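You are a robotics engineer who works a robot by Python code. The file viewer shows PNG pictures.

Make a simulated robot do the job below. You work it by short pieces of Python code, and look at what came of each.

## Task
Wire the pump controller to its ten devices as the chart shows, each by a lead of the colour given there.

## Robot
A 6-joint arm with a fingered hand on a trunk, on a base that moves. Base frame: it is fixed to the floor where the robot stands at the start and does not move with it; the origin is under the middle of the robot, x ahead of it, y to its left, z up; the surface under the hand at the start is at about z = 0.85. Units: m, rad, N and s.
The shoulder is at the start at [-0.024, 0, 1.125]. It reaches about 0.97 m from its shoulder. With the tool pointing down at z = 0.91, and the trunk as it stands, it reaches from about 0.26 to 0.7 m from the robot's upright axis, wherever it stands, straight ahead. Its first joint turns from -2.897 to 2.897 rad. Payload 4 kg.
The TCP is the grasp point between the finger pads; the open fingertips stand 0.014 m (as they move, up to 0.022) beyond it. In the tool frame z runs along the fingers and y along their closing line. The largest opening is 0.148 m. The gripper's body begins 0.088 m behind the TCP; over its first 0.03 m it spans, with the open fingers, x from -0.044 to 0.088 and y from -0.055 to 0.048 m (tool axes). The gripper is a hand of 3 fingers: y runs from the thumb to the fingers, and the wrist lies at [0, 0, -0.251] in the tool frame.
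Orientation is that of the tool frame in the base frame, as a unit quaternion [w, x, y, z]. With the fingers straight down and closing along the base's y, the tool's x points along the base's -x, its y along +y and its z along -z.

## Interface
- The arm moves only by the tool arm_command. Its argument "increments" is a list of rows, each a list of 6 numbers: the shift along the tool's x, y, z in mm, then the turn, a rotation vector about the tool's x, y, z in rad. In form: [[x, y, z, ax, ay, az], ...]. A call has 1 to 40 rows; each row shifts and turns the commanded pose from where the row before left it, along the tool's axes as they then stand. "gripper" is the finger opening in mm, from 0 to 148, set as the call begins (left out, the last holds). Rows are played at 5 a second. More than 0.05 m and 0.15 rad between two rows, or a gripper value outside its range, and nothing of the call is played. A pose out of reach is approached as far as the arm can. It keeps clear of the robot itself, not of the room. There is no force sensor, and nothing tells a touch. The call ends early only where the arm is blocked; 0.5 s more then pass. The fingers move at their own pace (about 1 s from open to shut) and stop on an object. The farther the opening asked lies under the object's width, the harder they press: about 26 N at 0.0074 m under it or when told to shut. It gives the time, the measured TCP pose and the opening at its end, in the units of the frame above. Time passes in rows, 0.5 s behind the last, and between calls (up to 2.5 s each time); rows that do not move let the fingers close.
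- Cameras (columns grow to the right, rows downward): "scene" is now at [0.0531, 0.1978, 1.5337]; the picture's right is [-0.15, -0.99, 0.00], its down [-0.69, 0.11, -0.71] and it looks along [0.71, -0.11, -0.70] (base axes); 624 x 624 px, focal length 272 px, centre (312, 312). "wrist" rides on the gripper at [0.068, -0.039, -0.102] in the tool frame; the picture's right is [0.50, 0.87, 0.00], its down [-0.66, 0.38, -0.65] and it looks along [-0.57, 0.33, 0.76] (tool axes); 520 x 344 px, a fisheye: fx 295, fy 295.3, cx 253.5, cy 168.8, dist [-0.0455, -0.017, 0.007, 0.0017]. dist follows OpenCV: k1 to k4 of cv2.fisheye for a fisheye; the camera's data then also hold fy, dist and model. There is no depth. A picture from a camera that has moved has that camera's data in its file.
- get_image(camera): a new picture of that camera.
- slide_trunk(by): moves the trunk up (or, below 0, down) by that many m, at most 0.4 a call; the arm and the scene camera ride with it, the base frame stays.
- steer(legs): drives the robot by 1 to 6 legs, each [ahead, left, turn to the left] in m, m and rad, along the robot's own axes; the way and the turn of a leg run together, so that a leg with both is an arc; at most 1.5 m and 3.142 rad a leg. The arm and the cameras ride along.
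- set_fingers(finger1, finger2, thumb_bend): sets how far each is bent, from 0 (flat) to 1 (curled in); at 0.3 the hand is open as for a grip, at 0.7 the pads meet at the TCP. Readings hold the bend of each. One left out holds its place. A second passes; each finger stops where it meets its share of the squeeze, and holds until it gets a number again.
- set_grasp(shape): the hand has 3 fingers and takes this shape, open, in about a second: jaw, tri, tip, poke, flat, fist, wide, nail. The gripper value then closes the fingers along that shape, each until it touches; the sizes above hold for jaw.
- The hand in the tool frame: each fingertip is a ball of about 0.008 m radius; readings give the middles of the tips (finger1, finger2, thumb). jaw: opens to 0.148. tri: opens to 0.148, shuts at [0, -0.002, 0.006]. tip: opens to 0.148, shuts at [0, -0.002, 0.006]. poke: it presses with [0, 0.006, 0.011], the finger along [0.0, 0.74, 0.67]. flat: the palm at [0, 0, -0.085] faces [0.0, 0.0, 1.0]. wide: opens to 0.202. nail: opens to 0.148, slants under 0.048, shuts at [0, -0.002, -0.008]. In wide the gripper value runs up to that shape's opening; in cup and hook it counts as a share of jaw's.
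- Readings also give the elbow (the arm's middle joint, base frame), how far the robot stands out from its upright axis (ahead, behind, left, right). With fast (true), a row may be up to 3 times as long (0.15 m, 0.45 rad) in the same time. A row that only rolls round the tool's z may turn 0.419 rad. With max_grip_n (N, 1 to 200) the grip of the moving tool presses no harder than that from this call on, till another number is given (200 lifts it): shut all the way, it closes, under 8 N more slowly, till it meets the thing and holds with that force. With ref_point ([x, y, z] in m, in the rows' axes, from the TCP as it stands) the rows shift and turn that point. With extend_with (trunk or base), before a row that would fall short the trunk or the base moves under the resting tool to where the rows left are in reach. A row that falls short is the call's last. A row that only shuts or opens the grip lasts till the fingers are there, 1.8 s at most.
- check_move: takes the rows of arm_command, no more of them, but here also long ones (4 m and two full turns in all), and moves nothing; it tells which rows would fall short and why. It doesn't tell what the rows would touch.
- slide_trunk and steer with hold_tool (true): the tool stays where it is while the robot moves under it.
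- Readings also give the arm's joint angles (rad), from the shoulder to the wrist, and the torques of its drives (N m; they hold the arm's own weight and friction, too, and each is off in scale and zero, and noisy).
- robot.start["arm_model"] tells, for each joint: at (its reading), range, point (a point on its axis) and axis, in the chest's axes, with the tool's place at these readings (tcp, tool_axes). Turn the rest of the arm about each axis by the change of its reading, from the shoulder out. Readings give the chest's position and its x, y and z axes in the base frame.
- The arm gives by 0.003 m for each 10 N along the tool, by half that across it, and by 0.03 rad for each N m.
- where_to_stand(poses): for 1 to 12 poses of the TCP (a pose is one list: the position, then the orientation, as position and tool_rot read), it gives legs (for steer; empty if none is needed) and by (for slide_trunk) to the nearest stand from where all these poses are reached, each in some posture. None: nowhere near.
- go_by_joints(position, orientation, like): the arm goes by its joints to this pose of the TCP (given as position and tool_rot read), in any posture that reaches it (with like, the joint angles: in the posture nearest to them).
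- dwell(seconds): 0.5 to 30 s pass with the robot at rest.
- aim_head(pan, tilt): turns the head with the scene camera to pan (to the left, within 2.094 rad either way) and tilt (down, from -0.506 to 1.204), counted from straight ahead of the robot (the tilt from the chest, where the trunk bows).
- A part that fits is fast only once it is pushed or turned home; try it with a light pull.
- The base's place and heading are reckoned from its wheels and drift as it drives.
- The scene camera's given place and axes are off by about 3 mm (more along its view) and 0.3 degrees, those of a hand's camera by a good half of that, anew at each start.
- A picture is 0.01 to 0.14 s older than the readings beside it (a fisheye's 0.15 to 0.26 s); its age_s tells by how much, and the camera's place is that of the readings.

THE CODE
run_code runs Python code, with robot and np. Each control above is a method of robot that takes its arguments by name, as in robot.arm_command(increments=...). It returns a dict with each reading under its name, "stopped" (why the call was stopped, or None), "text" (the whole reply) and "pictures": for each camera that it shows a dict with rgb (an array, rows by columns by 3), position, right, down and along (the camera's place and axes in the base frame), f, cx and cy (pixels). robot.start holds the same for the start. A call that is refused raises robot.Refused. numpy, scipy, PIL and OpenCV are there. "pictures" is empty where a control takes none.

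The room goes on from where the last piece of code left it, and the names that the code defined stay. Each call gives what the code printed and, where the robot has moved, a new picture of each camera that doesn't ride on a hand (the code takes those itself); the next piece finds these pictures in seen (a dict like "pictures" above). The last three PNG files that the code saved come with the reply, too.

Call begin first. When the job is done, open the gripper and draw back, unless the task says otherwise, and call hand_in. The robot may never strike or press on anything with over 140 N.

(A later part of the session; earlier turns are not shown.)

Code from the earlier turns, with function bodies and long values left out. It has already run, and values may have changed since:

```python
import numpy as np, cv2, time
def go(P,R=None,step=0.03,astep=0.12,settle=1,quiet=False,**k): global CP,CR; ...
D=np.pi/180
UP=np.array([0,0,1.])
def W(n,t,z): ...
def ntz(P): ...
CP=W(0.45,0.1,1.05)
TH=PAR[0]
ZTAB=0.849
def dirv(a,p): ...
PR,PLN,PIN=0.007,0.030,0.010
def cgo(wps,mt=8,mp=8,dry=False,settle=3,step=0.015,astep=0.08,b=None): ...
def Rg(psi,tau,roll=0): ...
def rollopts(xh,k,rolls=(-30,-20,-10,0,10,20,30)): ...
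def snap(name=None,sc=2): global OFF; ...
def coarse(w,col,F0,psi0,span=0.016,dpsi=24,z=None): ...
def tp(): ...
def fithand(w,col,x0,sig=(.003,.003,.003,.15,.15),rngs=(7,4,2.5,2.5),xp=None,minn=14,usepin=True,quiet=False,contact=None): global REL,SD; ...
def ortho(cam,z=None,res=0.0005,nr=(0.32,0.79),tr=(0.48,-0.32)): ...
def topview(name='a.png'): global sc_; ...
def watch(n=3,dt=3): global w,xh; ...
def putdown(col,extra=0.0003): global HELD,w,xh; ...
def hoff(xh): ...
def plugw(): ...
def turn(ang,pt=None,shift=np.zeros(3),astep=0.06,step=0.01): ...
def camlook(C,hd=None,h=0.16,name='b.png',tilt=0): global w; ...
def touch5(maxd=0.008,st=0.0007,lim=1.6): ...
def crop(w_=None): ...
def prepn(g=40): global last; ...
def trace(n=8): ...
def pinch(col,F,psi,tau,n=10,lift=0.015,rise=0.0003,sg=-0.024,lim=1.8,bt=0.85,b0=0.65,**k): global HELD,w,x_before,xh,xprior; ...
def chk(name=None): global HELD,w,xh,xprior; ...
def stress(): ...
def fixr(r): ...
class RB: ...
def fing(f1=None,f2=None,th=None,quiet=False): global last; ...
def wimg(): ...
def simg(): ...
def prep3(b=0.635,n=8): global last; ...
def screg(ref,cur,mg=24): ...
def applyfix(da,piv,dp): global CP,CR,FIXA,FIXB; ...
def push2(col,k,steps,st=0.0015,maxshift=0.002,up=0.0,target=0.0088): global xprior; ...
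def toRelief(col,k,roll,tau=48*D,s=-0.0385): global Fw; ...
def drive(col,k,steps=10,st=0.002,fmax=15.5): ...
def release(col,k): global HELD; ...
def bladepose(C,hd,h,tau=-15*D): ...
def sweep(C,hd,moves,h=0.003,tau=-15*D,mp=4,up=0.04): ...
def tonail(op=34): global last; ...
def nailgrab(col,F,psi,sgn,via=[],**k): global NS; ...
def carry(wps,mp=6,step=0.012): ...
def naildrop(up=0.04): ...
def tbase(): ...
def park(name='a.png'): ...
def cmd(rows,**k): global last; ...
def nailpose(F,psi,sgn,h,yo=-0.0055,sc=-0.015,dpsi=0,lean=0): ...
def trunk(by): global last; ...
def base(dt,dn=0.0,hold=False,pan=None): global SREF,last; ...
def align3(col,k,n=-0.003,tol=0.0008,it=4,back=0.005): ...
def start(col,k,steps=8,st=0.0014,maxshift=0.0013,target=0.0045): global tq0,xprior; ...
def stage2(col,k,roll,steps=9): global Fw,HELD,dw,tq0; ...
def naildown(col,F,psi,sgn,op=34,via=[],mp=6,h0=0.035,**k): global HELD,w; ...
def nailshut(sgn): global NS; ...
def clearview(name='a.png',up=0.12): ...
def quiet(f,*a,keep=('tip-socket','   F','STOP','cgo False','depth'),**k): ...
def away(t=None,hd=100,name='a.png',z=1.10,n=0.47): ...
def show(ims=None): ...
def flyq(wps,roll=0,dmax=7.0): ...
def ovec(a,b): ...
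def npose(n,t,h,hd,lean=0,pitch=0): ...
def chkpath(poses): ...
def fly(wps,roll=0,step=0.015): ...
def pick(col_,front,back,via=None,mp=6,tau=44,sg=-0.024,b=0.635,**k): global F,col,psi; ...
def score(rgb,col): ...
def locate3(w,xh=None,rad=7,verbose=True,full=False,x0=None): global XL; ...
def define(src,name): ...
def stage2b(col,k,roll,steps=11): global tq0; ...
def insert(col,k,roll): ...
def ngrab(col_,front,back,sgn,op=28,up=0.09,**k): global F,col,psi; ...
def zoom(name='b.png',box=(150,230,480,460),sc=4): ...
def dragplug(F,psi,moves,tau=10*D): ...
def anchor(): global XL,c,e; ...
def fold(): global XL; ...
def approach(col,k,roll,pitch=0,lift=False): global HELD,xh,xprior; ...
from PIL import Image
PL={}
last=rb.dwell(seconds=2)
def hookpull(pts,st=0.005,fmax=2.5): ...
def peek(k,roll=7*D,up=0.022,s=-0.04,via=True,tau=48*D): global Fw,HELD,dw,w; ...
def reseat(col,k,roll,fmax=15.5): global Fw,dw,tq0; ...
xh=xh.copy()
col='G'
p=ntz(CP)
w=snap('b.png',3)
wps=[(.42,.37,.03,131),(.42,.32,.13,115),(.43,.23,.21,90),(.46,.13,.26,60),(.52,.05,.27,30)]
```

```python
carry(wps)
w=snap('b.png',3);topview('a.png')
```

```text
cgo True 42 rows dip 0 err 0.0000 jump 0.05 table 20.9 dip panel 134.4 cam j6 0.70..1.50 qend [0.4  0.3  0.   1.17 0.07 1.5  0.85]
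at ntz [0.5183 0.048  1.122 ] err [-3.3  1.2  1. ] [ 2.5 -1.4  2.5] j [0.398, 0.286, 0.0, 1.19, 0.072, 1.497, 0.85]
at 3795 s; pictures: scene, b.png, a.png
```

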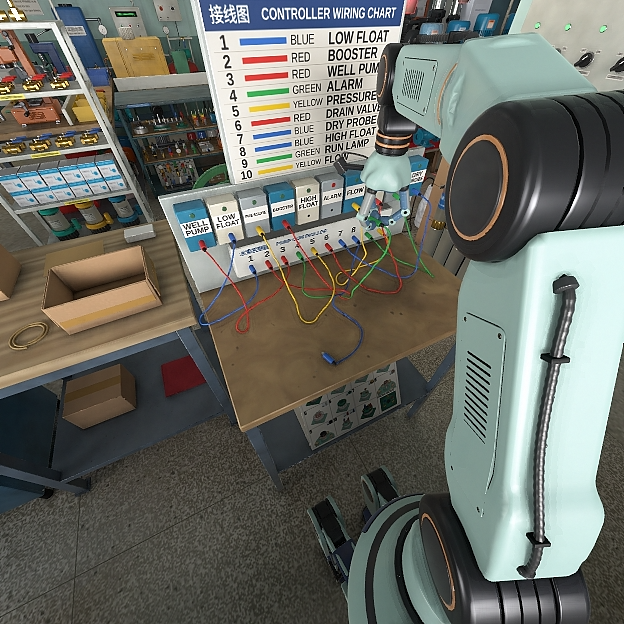

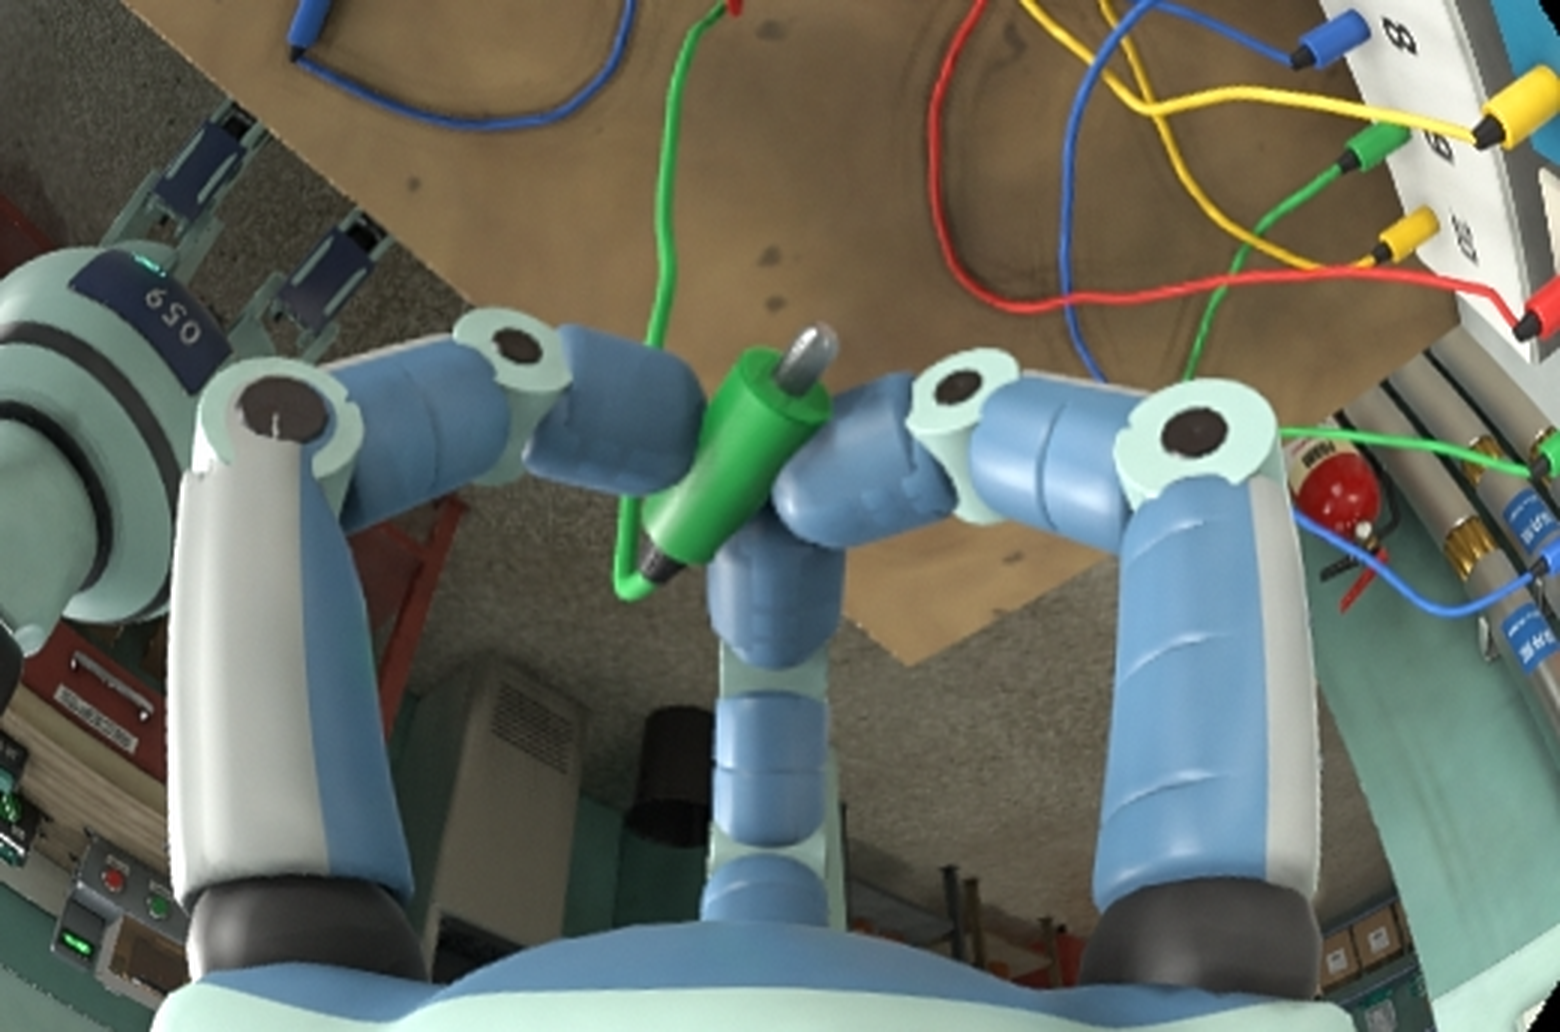

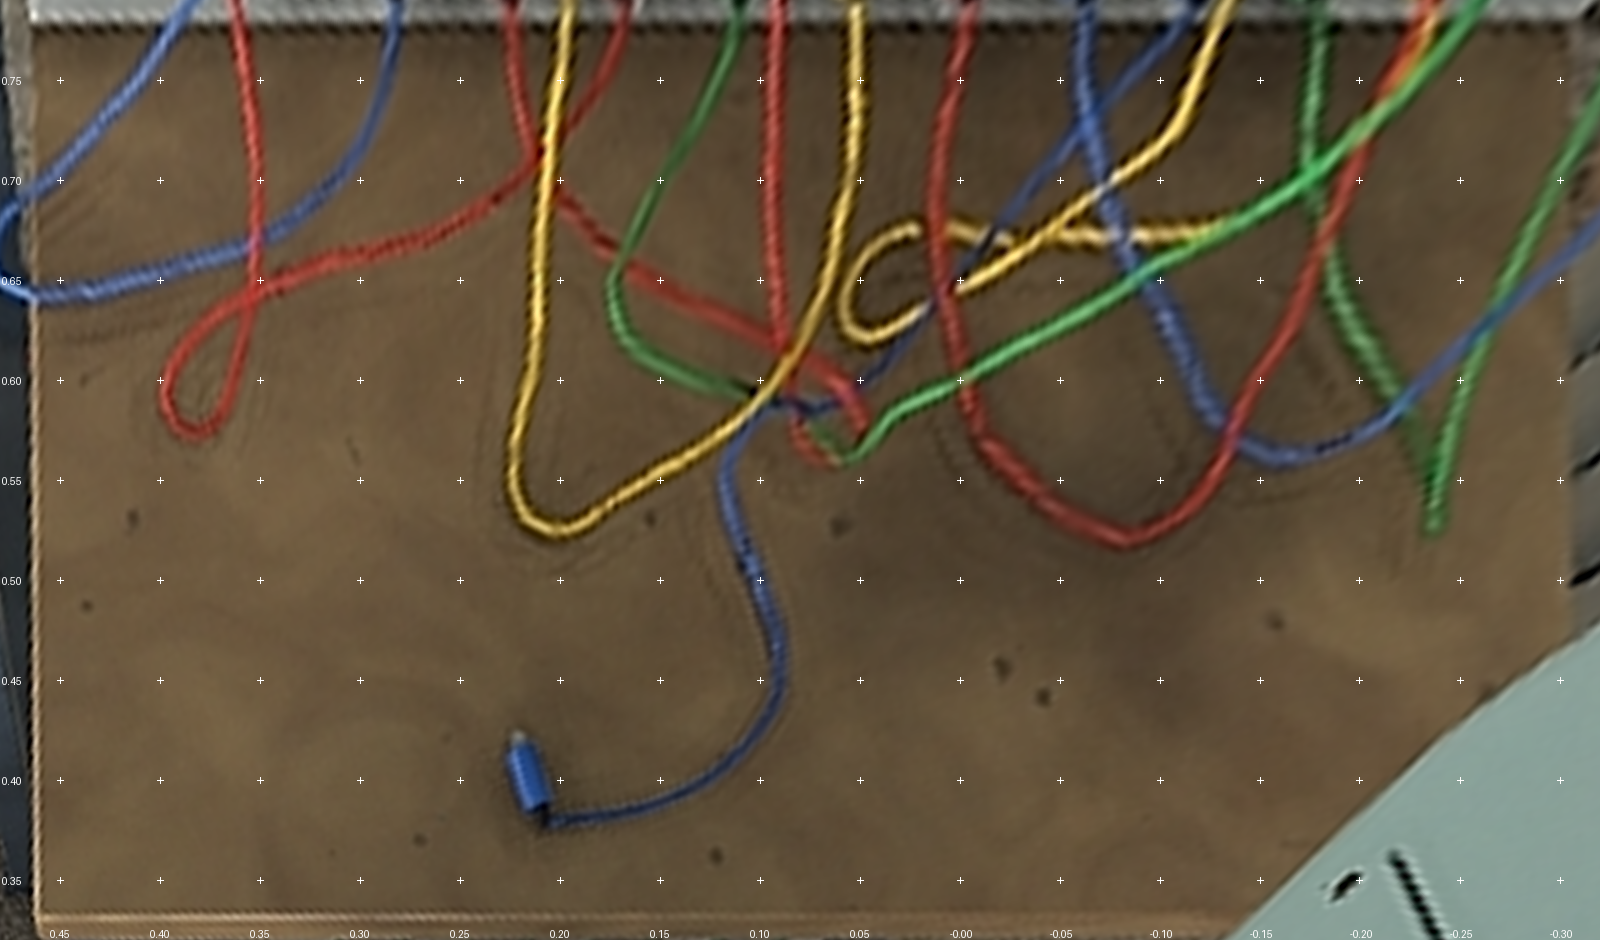

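```python
carry([(.45,.01,.23,10),(.39,.0,.15,-10),(.375,-.04,.06,-25),(.40,-.085,.022,-25),(.445,-.10,.014,-15)])
w=snap('b.png',3);topview('a.png')
```

```text
cgo True 37 rows dip 0 err 0.0000 jump 0.05 table 12.5 dip panel 140.6 cam j6 0.81..1.48 qend [0.68 0.54 0.   1.59 0.15 0.88 1.27]
at ntz [ 0.4419 -0.1009  0.8658] err [-1.8  2.4  0.8] [-1.8  2.2 -2.5] j [0.681, 0.529, 0.0, 1.6, 0.147, 0.874, 1.272]
at 3803 s; pictures: scene, b.png, a.png
```

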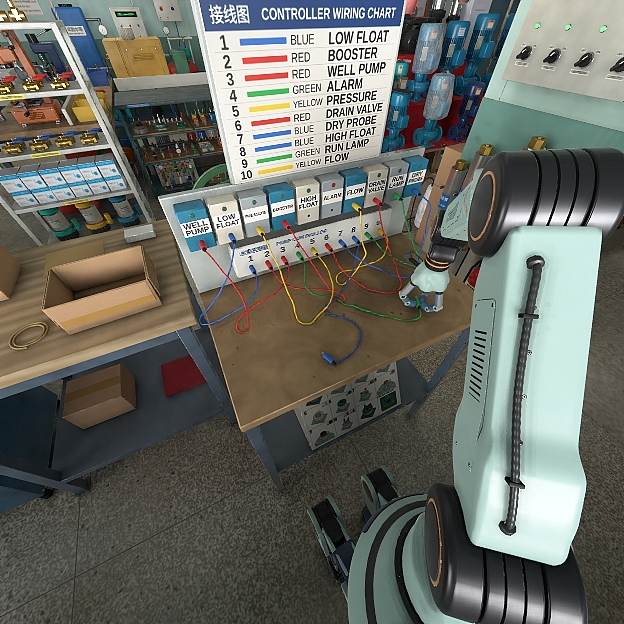

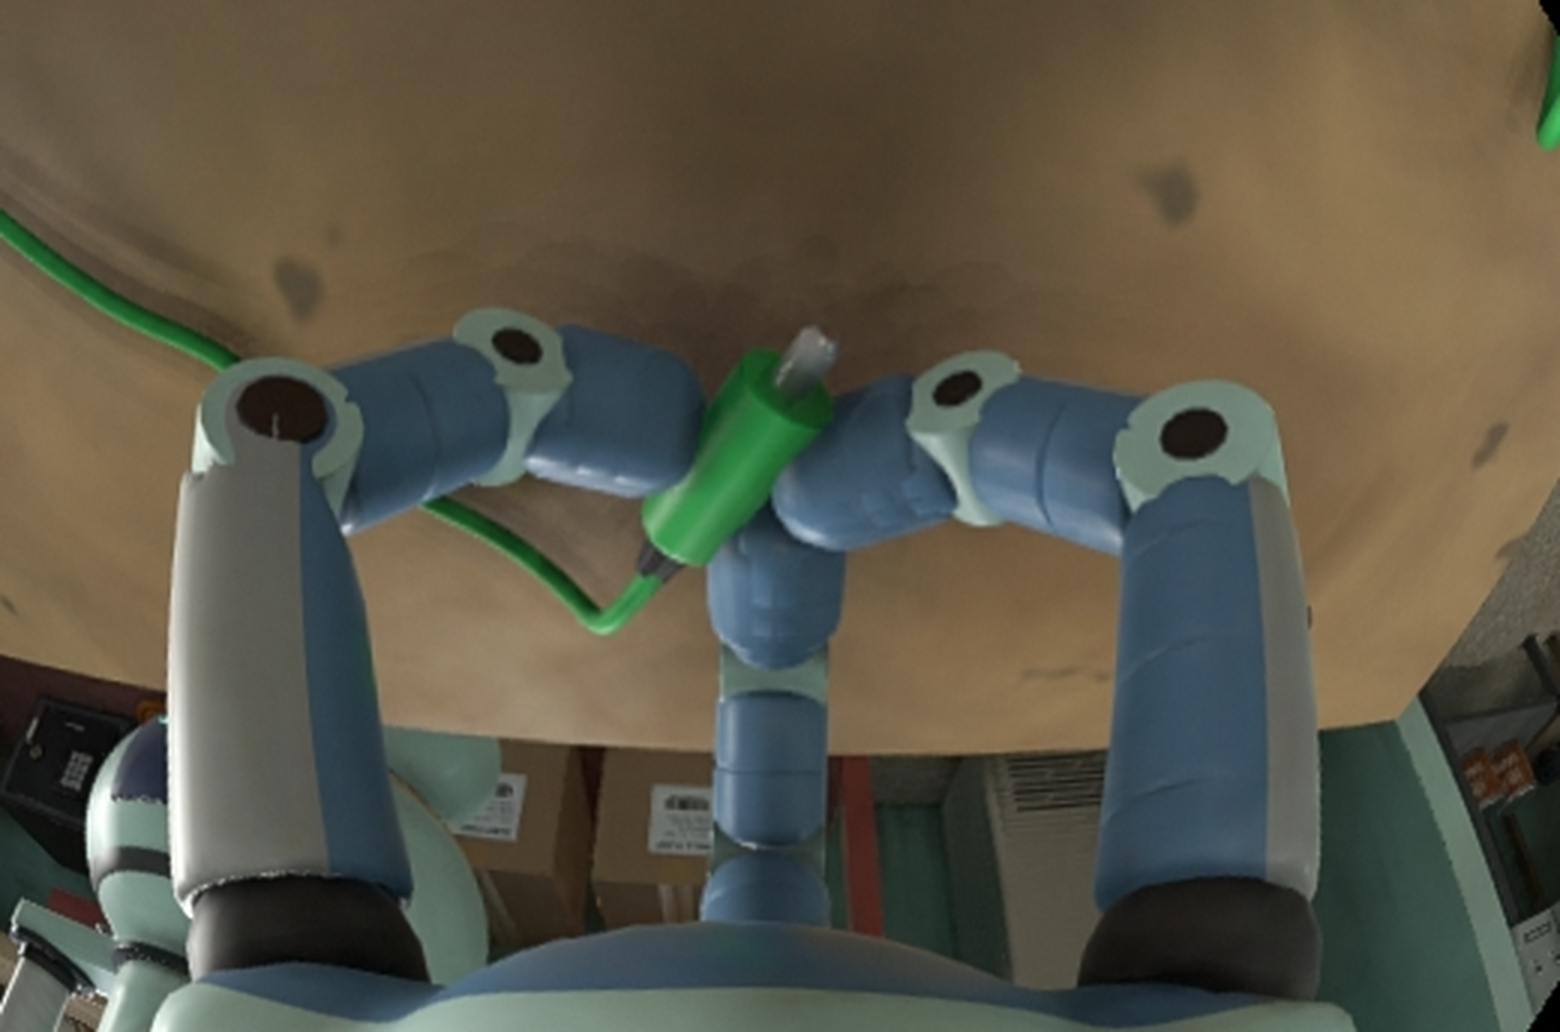

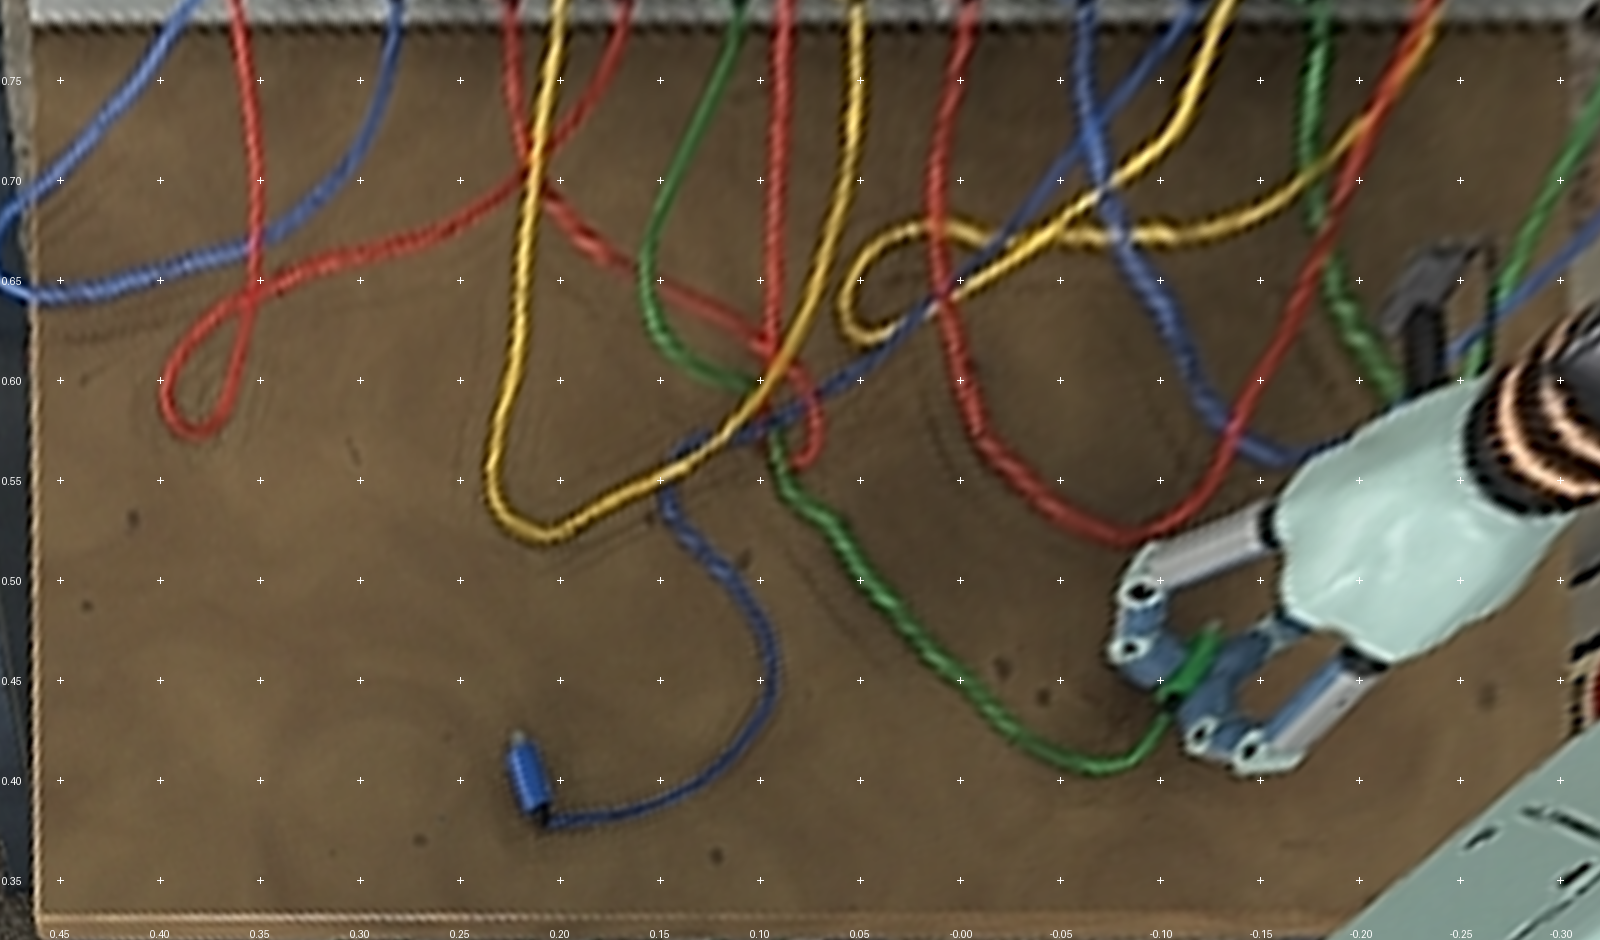

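```python
carry([(.45,-.10,.012,-6)])
naildrop(0.06)
w=snap('b.png',3)
F0=(W(.45,-.10,ZTAB+PR)+0.015*dirv(-8*D,0),-8*D)
F0=coarse(w,'G',*F0,dpsi=36);print(ntz(F0[0]),F0[1]/D)
go(CP+0.04*UP,quiet=True);prep3()
pick('G',F0,None,via=[(W(.43,-.09,.97),Rg(30*D,20*D)),(W(.425,-.09,.94),Rg(F0[1],35*D))],tau=46,sg=-0.025)
```

```text
cgo True 2 rows dip 0 err 0.0000 jump 0.08 table 10.5 dip panel 138.7 cam-plug8 j6 0.88..0.89 qend [0.68 0.55 0.   1.57 0.15 0.89 1.12]
at ntz [ 0.4479 -0.1017  0.8621] err [-1.3  1.9 -0.9] [-4.   0.1  1.5] j [0.675, 0.541, 0.0, 1.581, 0.145, 0.881, 1.117]
coarse 0.99 moved 6.2 mm
[ 0.4603 -0.1099  0.856 ] -14.0
   3817.6 [0.63, 0.63, 1.0] [[19.1, 10.3, 5.9], [-18.2, 11.5, 6.6], [0.4, 28.0, -37.1]] [1.23, -19.03, 0.16, -6.73, 0.12, -0.06, -0.01]
[ 0.4603 -0.1099  0.856 ] -14.0
hover 
cgo True 28 rows dip 0.25 err 0.0000 jump 0.35 table 30.3 tip panel 138.4 cam-plug17 j6 0.30..1.06 qend [0.85 0.28 0.   2.29 2.28 0.51 0.61]
coarse 0.99 moved 2.5 mm
fit ntz [ 0.4598 -0.1124  0.8552] psi -23.0 pitch 3.6 {0: (48, 0.15), 1: (13, -0.14), 3: (9, -0.11), 4: (6, -0.04)}
pinch 
tips rel plug (along,left,up) f1,f2,th [[-26.3, -16.0, 16.8], [-25.8, 21.3, 15.4], [-69.9, 4.5, 35.2]]
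tips rel plug (along,left,up) f1,f2,th [[-24.6, -19.3, 10.9], [-25.0, 18.0, 9.6], [-70.6, -0.9, 28.6]]
tips rel plug (along,left,up) f1,f2,th [[-24.8, -19.6, 5.8], [-25.3, 17.7, 4.5], [-69.6, -0.3, 22.7]]
touch after 5.0 mm [ 1.35  1.27 -0.69] z 0.8694
tips rel plug (along,left,up) f1,f2,th [[-24.7, -15.8, 4.6], [-26.1, 14.2, 5.0], [-72.2, -1.2, 19.5]]
depth 5.8 h0 2.9
[[12.8, 4.1, 4.2], [-13.1, 5.6, 4.2], [0.1, 28.4, -40.8]] [[-25.2, -14.2, 6.3], [-26.3, 11.7, 5.3], [-72.2, -1.3, 26.3]] tau 38.5 yaw -0.2
at 3844 s; pictures: scene, b.png, a.png
```

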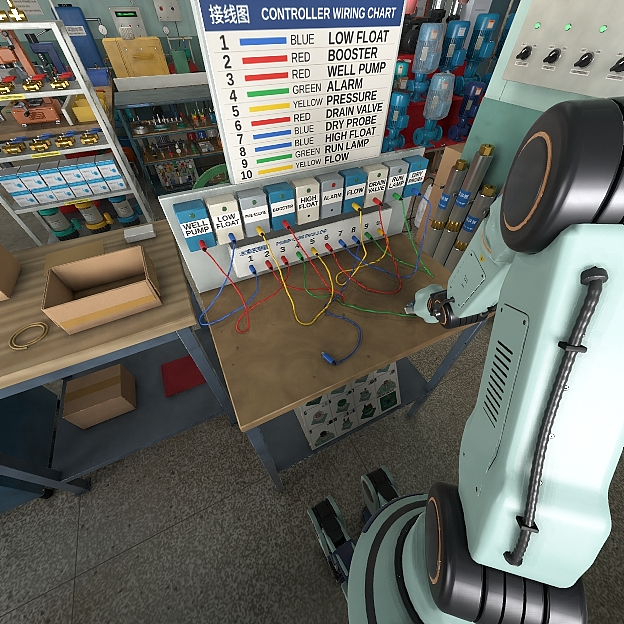

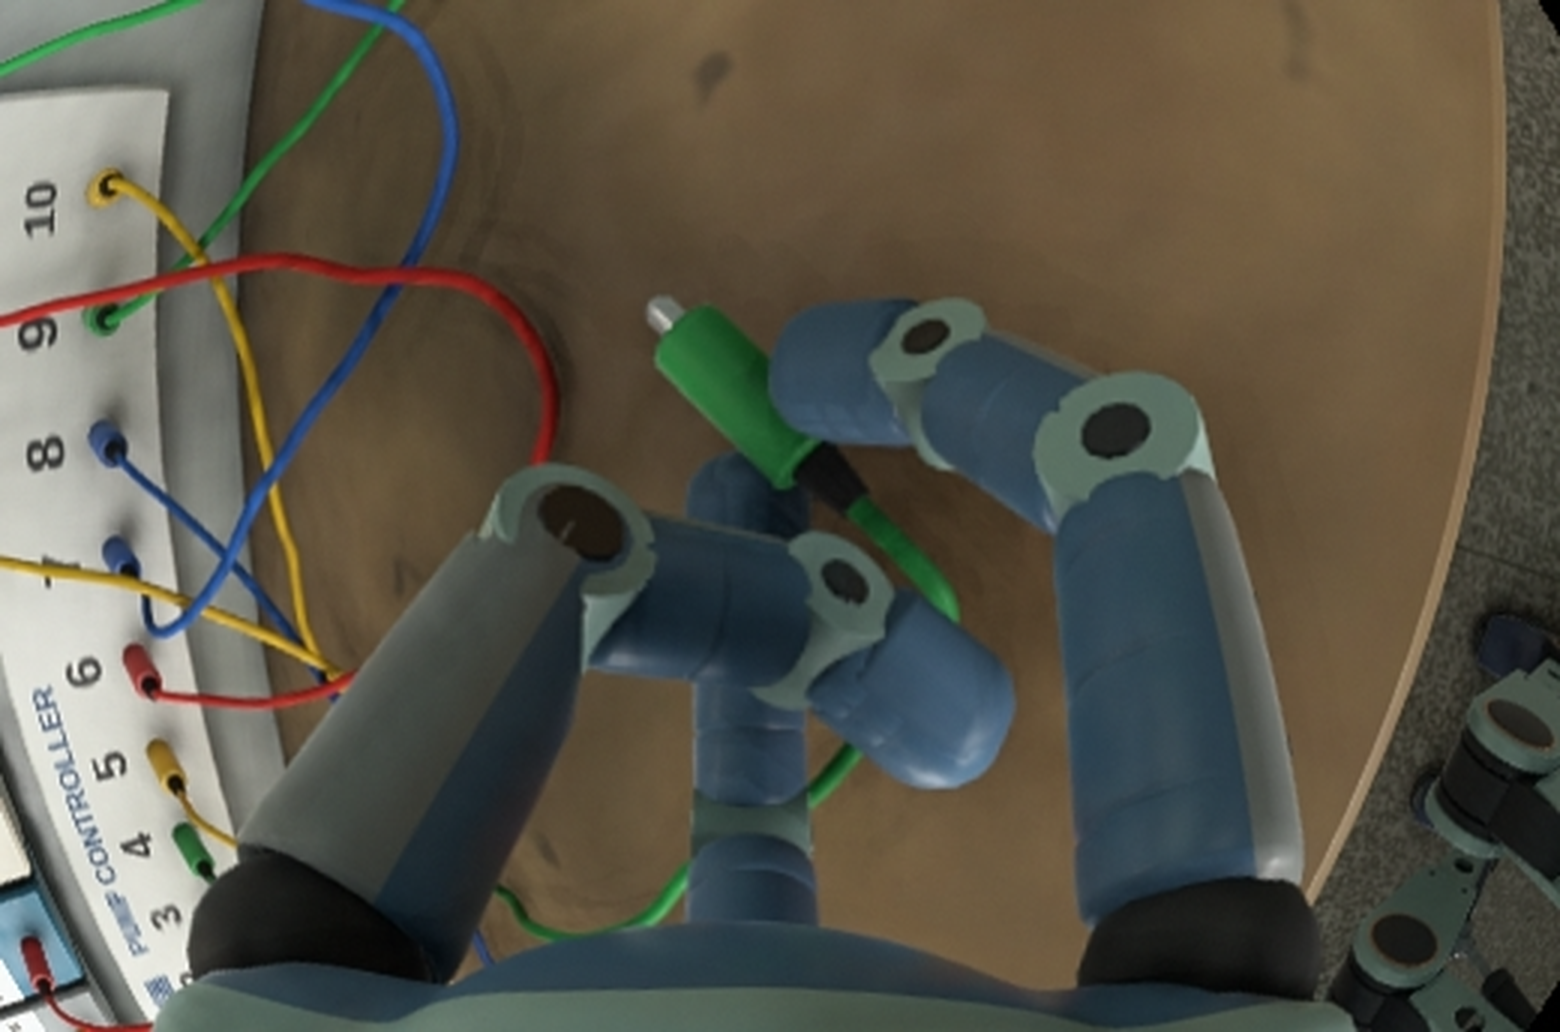

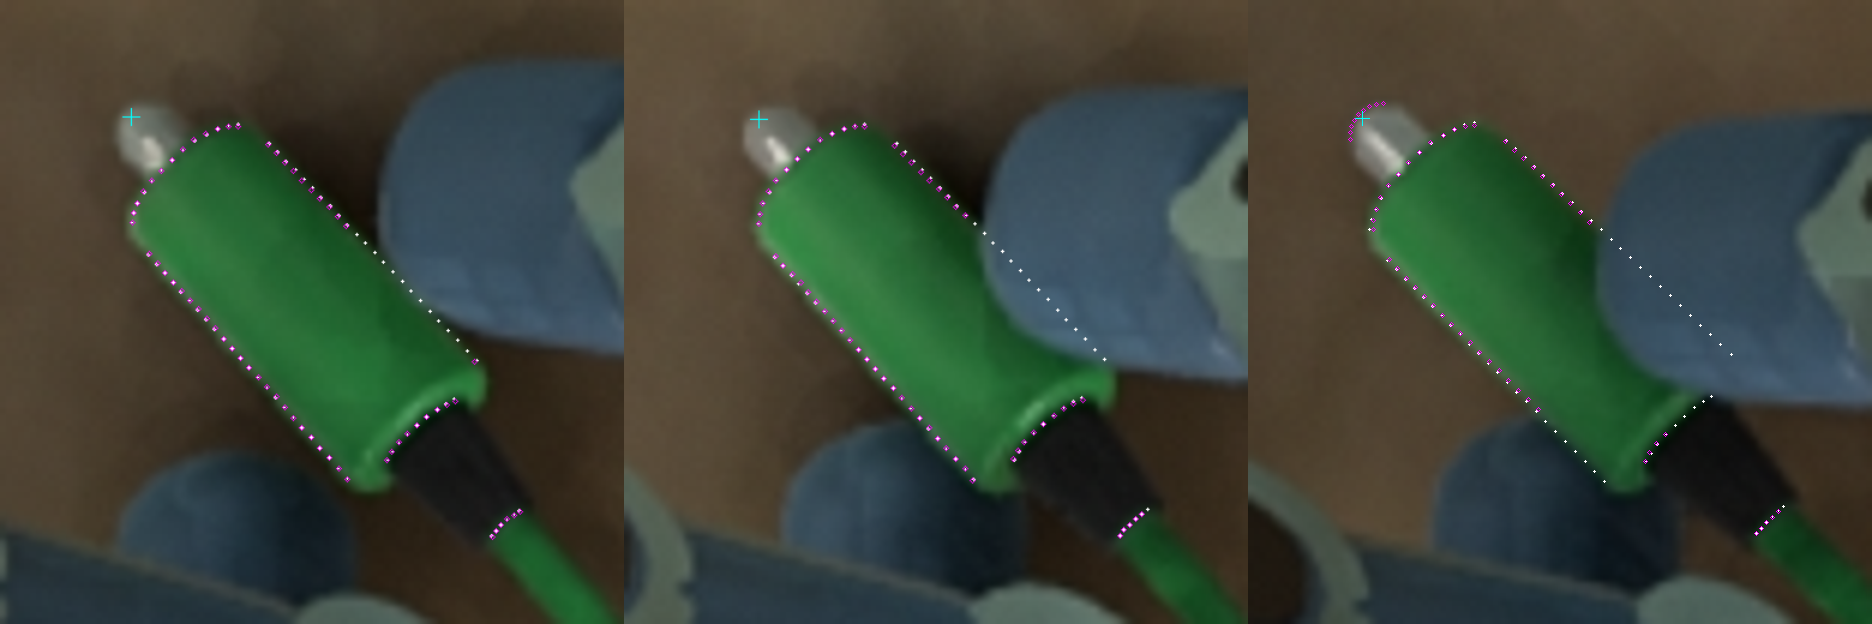

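```python
rollopts(xh,15)
flyq([(.475,-.10,.88,-10,6),(.48,-.085,.885,5,6)],roll=0)
show()
```

```text
15 -30: j5 -0.65 j6 0.44/0.38 j7 -2.99 e0.000
   -20: j5 -0.19 j6 0.46/0.39 j7 2.94 e0.000
   -10: j5 0.18 j6 0.55/0.48 j7 2.68 e0.000
   0: j5 0.45 j6 0.66/0.61 j7 2.53 e0.000
   10: j5 0.66 j6 0.79/0.75 j7 2.45 e0.000
   20: j5 0.82 j6 0.92/0.89 j7 2.43 e0.000
   30: j5 0.96 j6 1.05/1.03 j7 2.43 e0.000
fly 
   px [[228.1, 111.6], [261.5, 144.1]] tau 37.8 yaw -0.1 s -26.0 depth 6.3 corr 4.3 [[12.8, 4.1, 4.2], [-13.1, 5.6, 4.2]]
at 3846 s; pictures: scene, b.png
```

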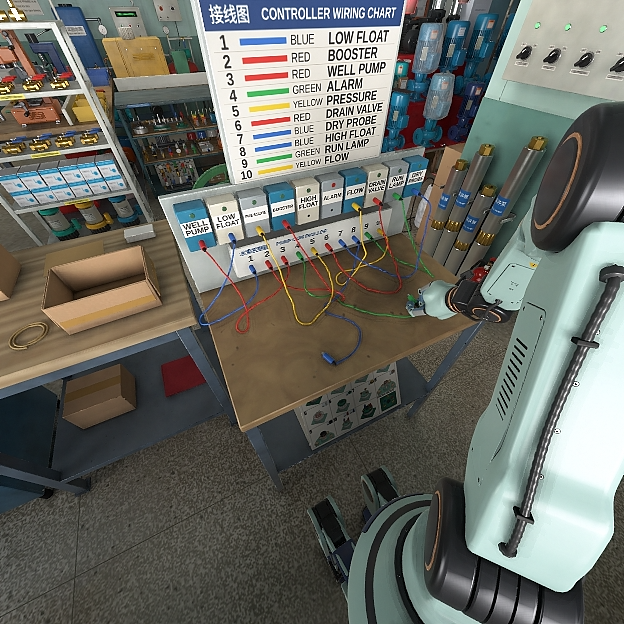

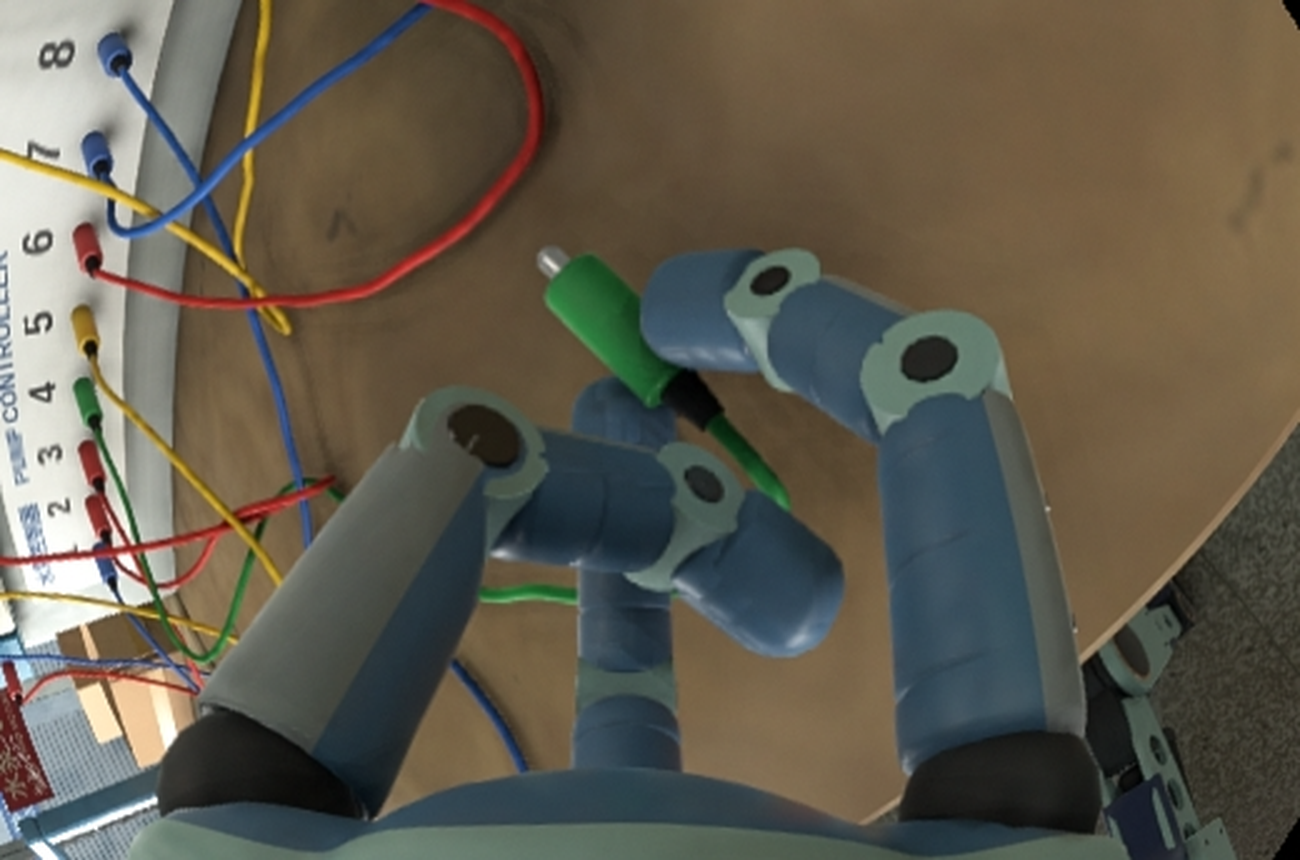

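```python
flyq([(.48,-.085,.872,5,4)],roll=0,dmax=9)
F,psi=putdown(col)
F,psi=quiet(pinch,col,F,psi,45*D,n=18,bt=0.97,sg=-0.0235,mp=3,keep=('depth','touch','no touch','tips rel','STOP'))
print(tp(),np.round(REL*1000,1).tolist(),'tau %.1f yaw %.1f'%(xh[3]/D,xh[4]/D))
```

```text
fly 
   px [[228.1, 111.5], [261.6, 144.2]] tau 37.7 yaw 0.0 s -25.9 depth 6.1 corr 4.2 [[12.8, 4.1, 4.2], [-13.1, 5.6, 4.2]]
bend [0.64, 0.64, 1.0] [[17.6, 8.7, 6.1], [-17.1, 10.0, 5.4], [0.3, 28.6, -39.4]] 
coarse 0.17 moved 20.9 mm
fit ntz [ 0.4586 -0.0999  0.8553] psi -15.4 pitch 0.2 {0: (10, 0.24), 1: (13, -0.01), 4: (4, -0.02)}
pinch 
tips rel plug (along,left,up) f1,f2,th [[-25.4, -14.2, 16.5], [-27.3, 20.8, 16.1], [-70.4, 0.4, 33.8]]
tips rel plug (along,left,up) f1,f2,th [[-22.6, -17.5, 10.1], [-22.9, 17.6, 9.8], [-67.2, -1.2, 27.5]]
tips rel plug (along,left,up) f1,f2,th [[-24.8, -18.0, 5.8], [-25.1, 17.1, 5.5], [-69.4, -1.7, 23.3]]
touch after 4.5 mm [ 2.07  1.9  -0.47] z 0.8689
tips rel plug (along,left,up) f1,f2,th [[-23.2, -15.0, 4.4], [-23.9, 12.3, 4.7], [-70.3, -3.4, 20.9]]
depth 5.6 h0 3.0
[[11.9, 4.8, 2.7], [-12.9, 6.3, 5.3], [0.4, 28.6, -38.3]] [[-24.7, -14.3, 7.1], [-25.4, 10.5, 4.1], [-69.7, -4.9, 23.5]] tau 39.7 yaw 2.7
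at 3869 s; pictures: scene, b.png, a.png
```

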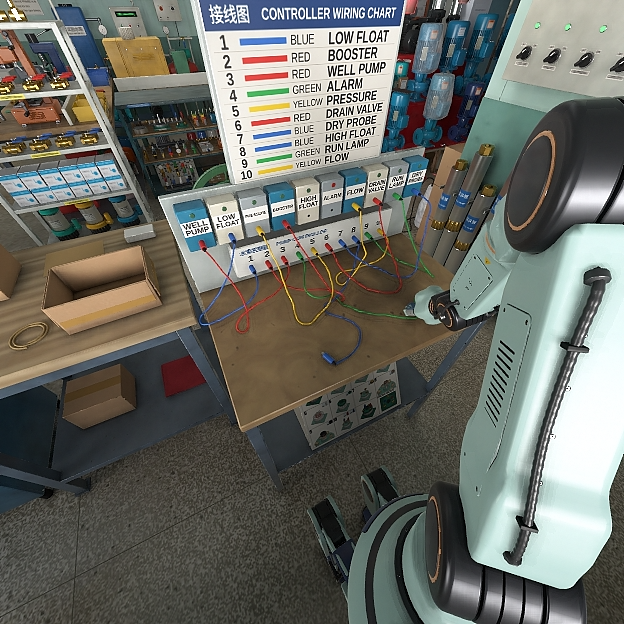

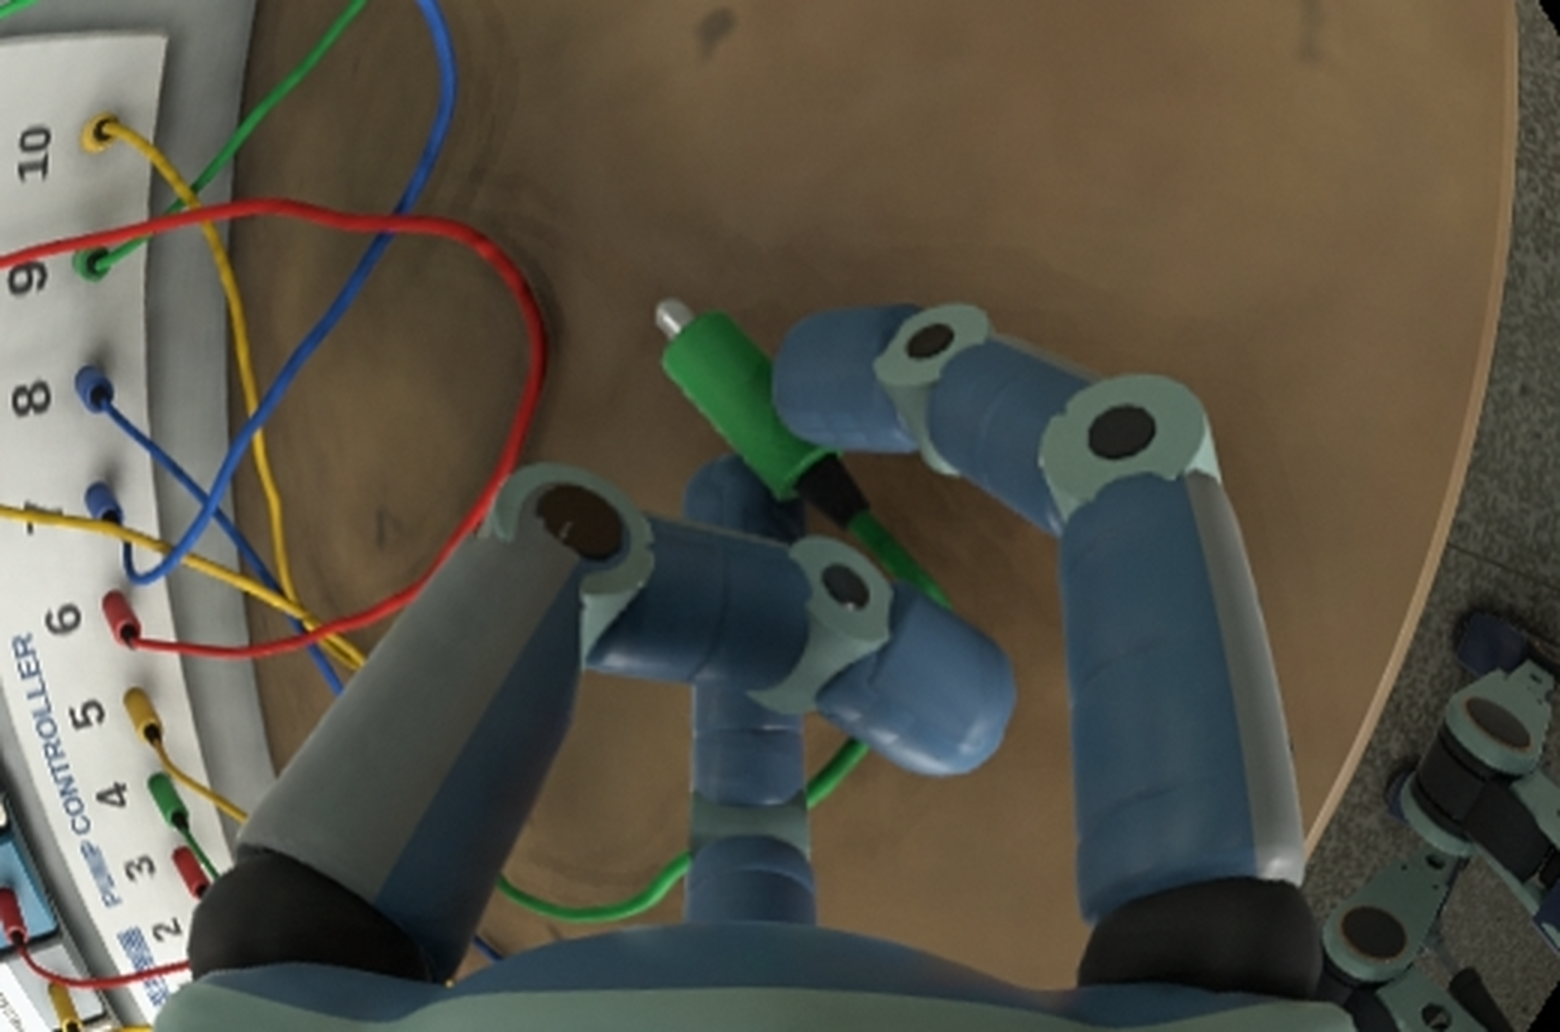

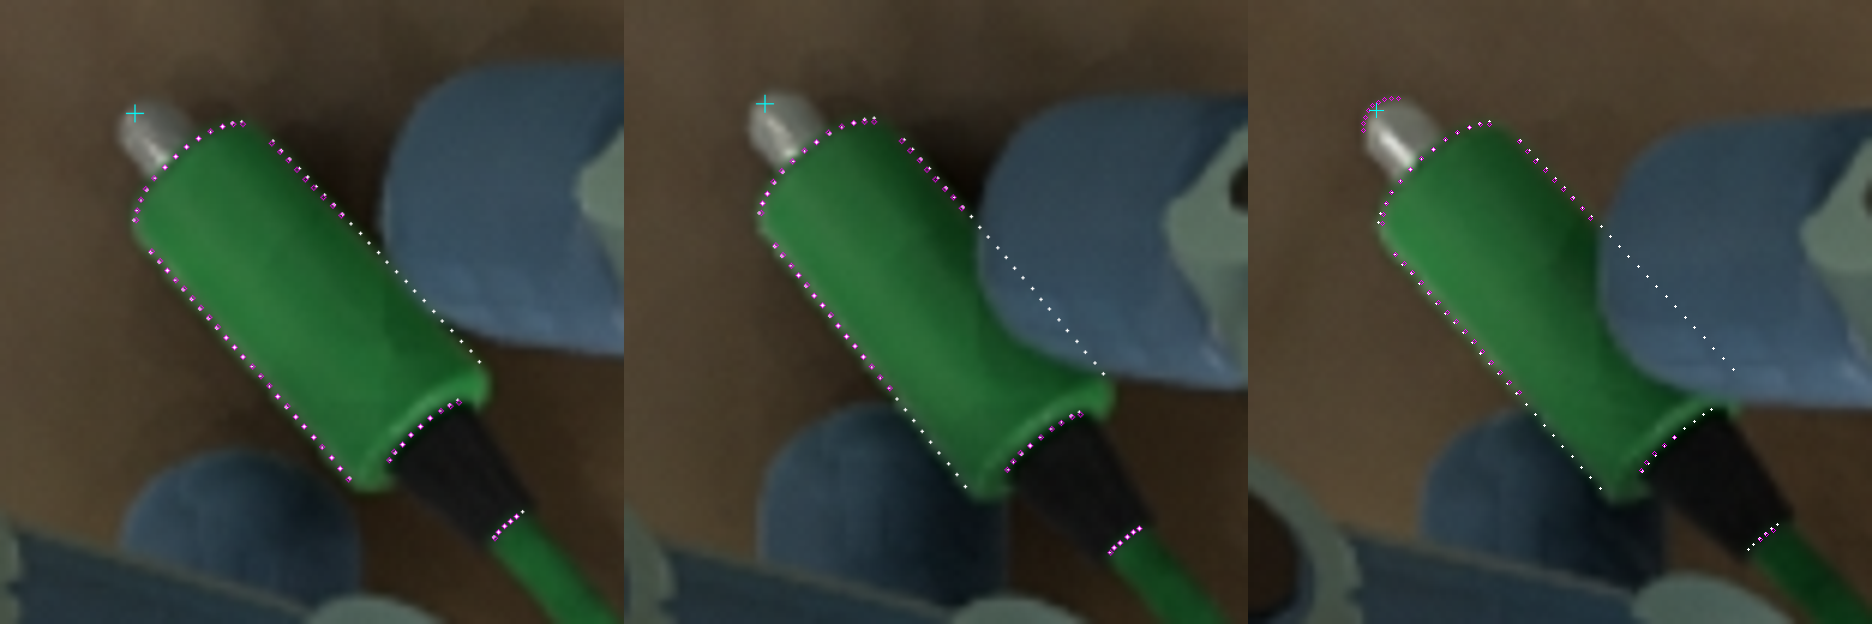

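```python
k=15;ROLL=5*D
flyq([(.475,-.09,.89,-5,8),(.485,-.05,.95,3,12)],roll=ROLL)
flyq([(.51,-.01,1.02,8,14),(.58,.025,1.07,11,12)],roll=ROLL)
flyq([(.685,.04,1.05,11.5,3)],roll=ROLL)
show(quiet(approach,col,k,ROLL))
```

```text
fly 
   px [[231.0, 112.9], [262.7, 147.5]] tau 38.6 yaw 3.1 s -25.3 depth 6.4 corr 3.2 [[11.9, 4.8, 2.7], [-12.9, 6.3, 5.3]]
fly 
   px [[230.6, 113.5], [263.4, 147.4]] tau 38.8 yaw 1.2 s -24.9 depth 5.3 corr 3.5 [[11.9, 4.8, 2.7], [-12.9, 6.3, 5.3]]
fly 
   px [[231.2, 114.0], [263.7, 147.6]] tau 40.0 yaw 0.4 s -24.8 depth 5.1 corr 3.6 [[11.9, 4.8, 2.7], [-12.9, 6.3, 5.3]]
approach 
[-29.    3.    2.9] axis yaw 0.2 pitch -0.1 | [-24.9, -13.4, 6.4 tau 39.9 yaw 0.2
[-13.1  -0.5  -0.7] axis yaw -0.7 pitch 0.9 | [-24.9, -13.5, 6.9 tau 38.9 yaw 0.5
at 3880 s; pictures: scene, a.png, b.png
```

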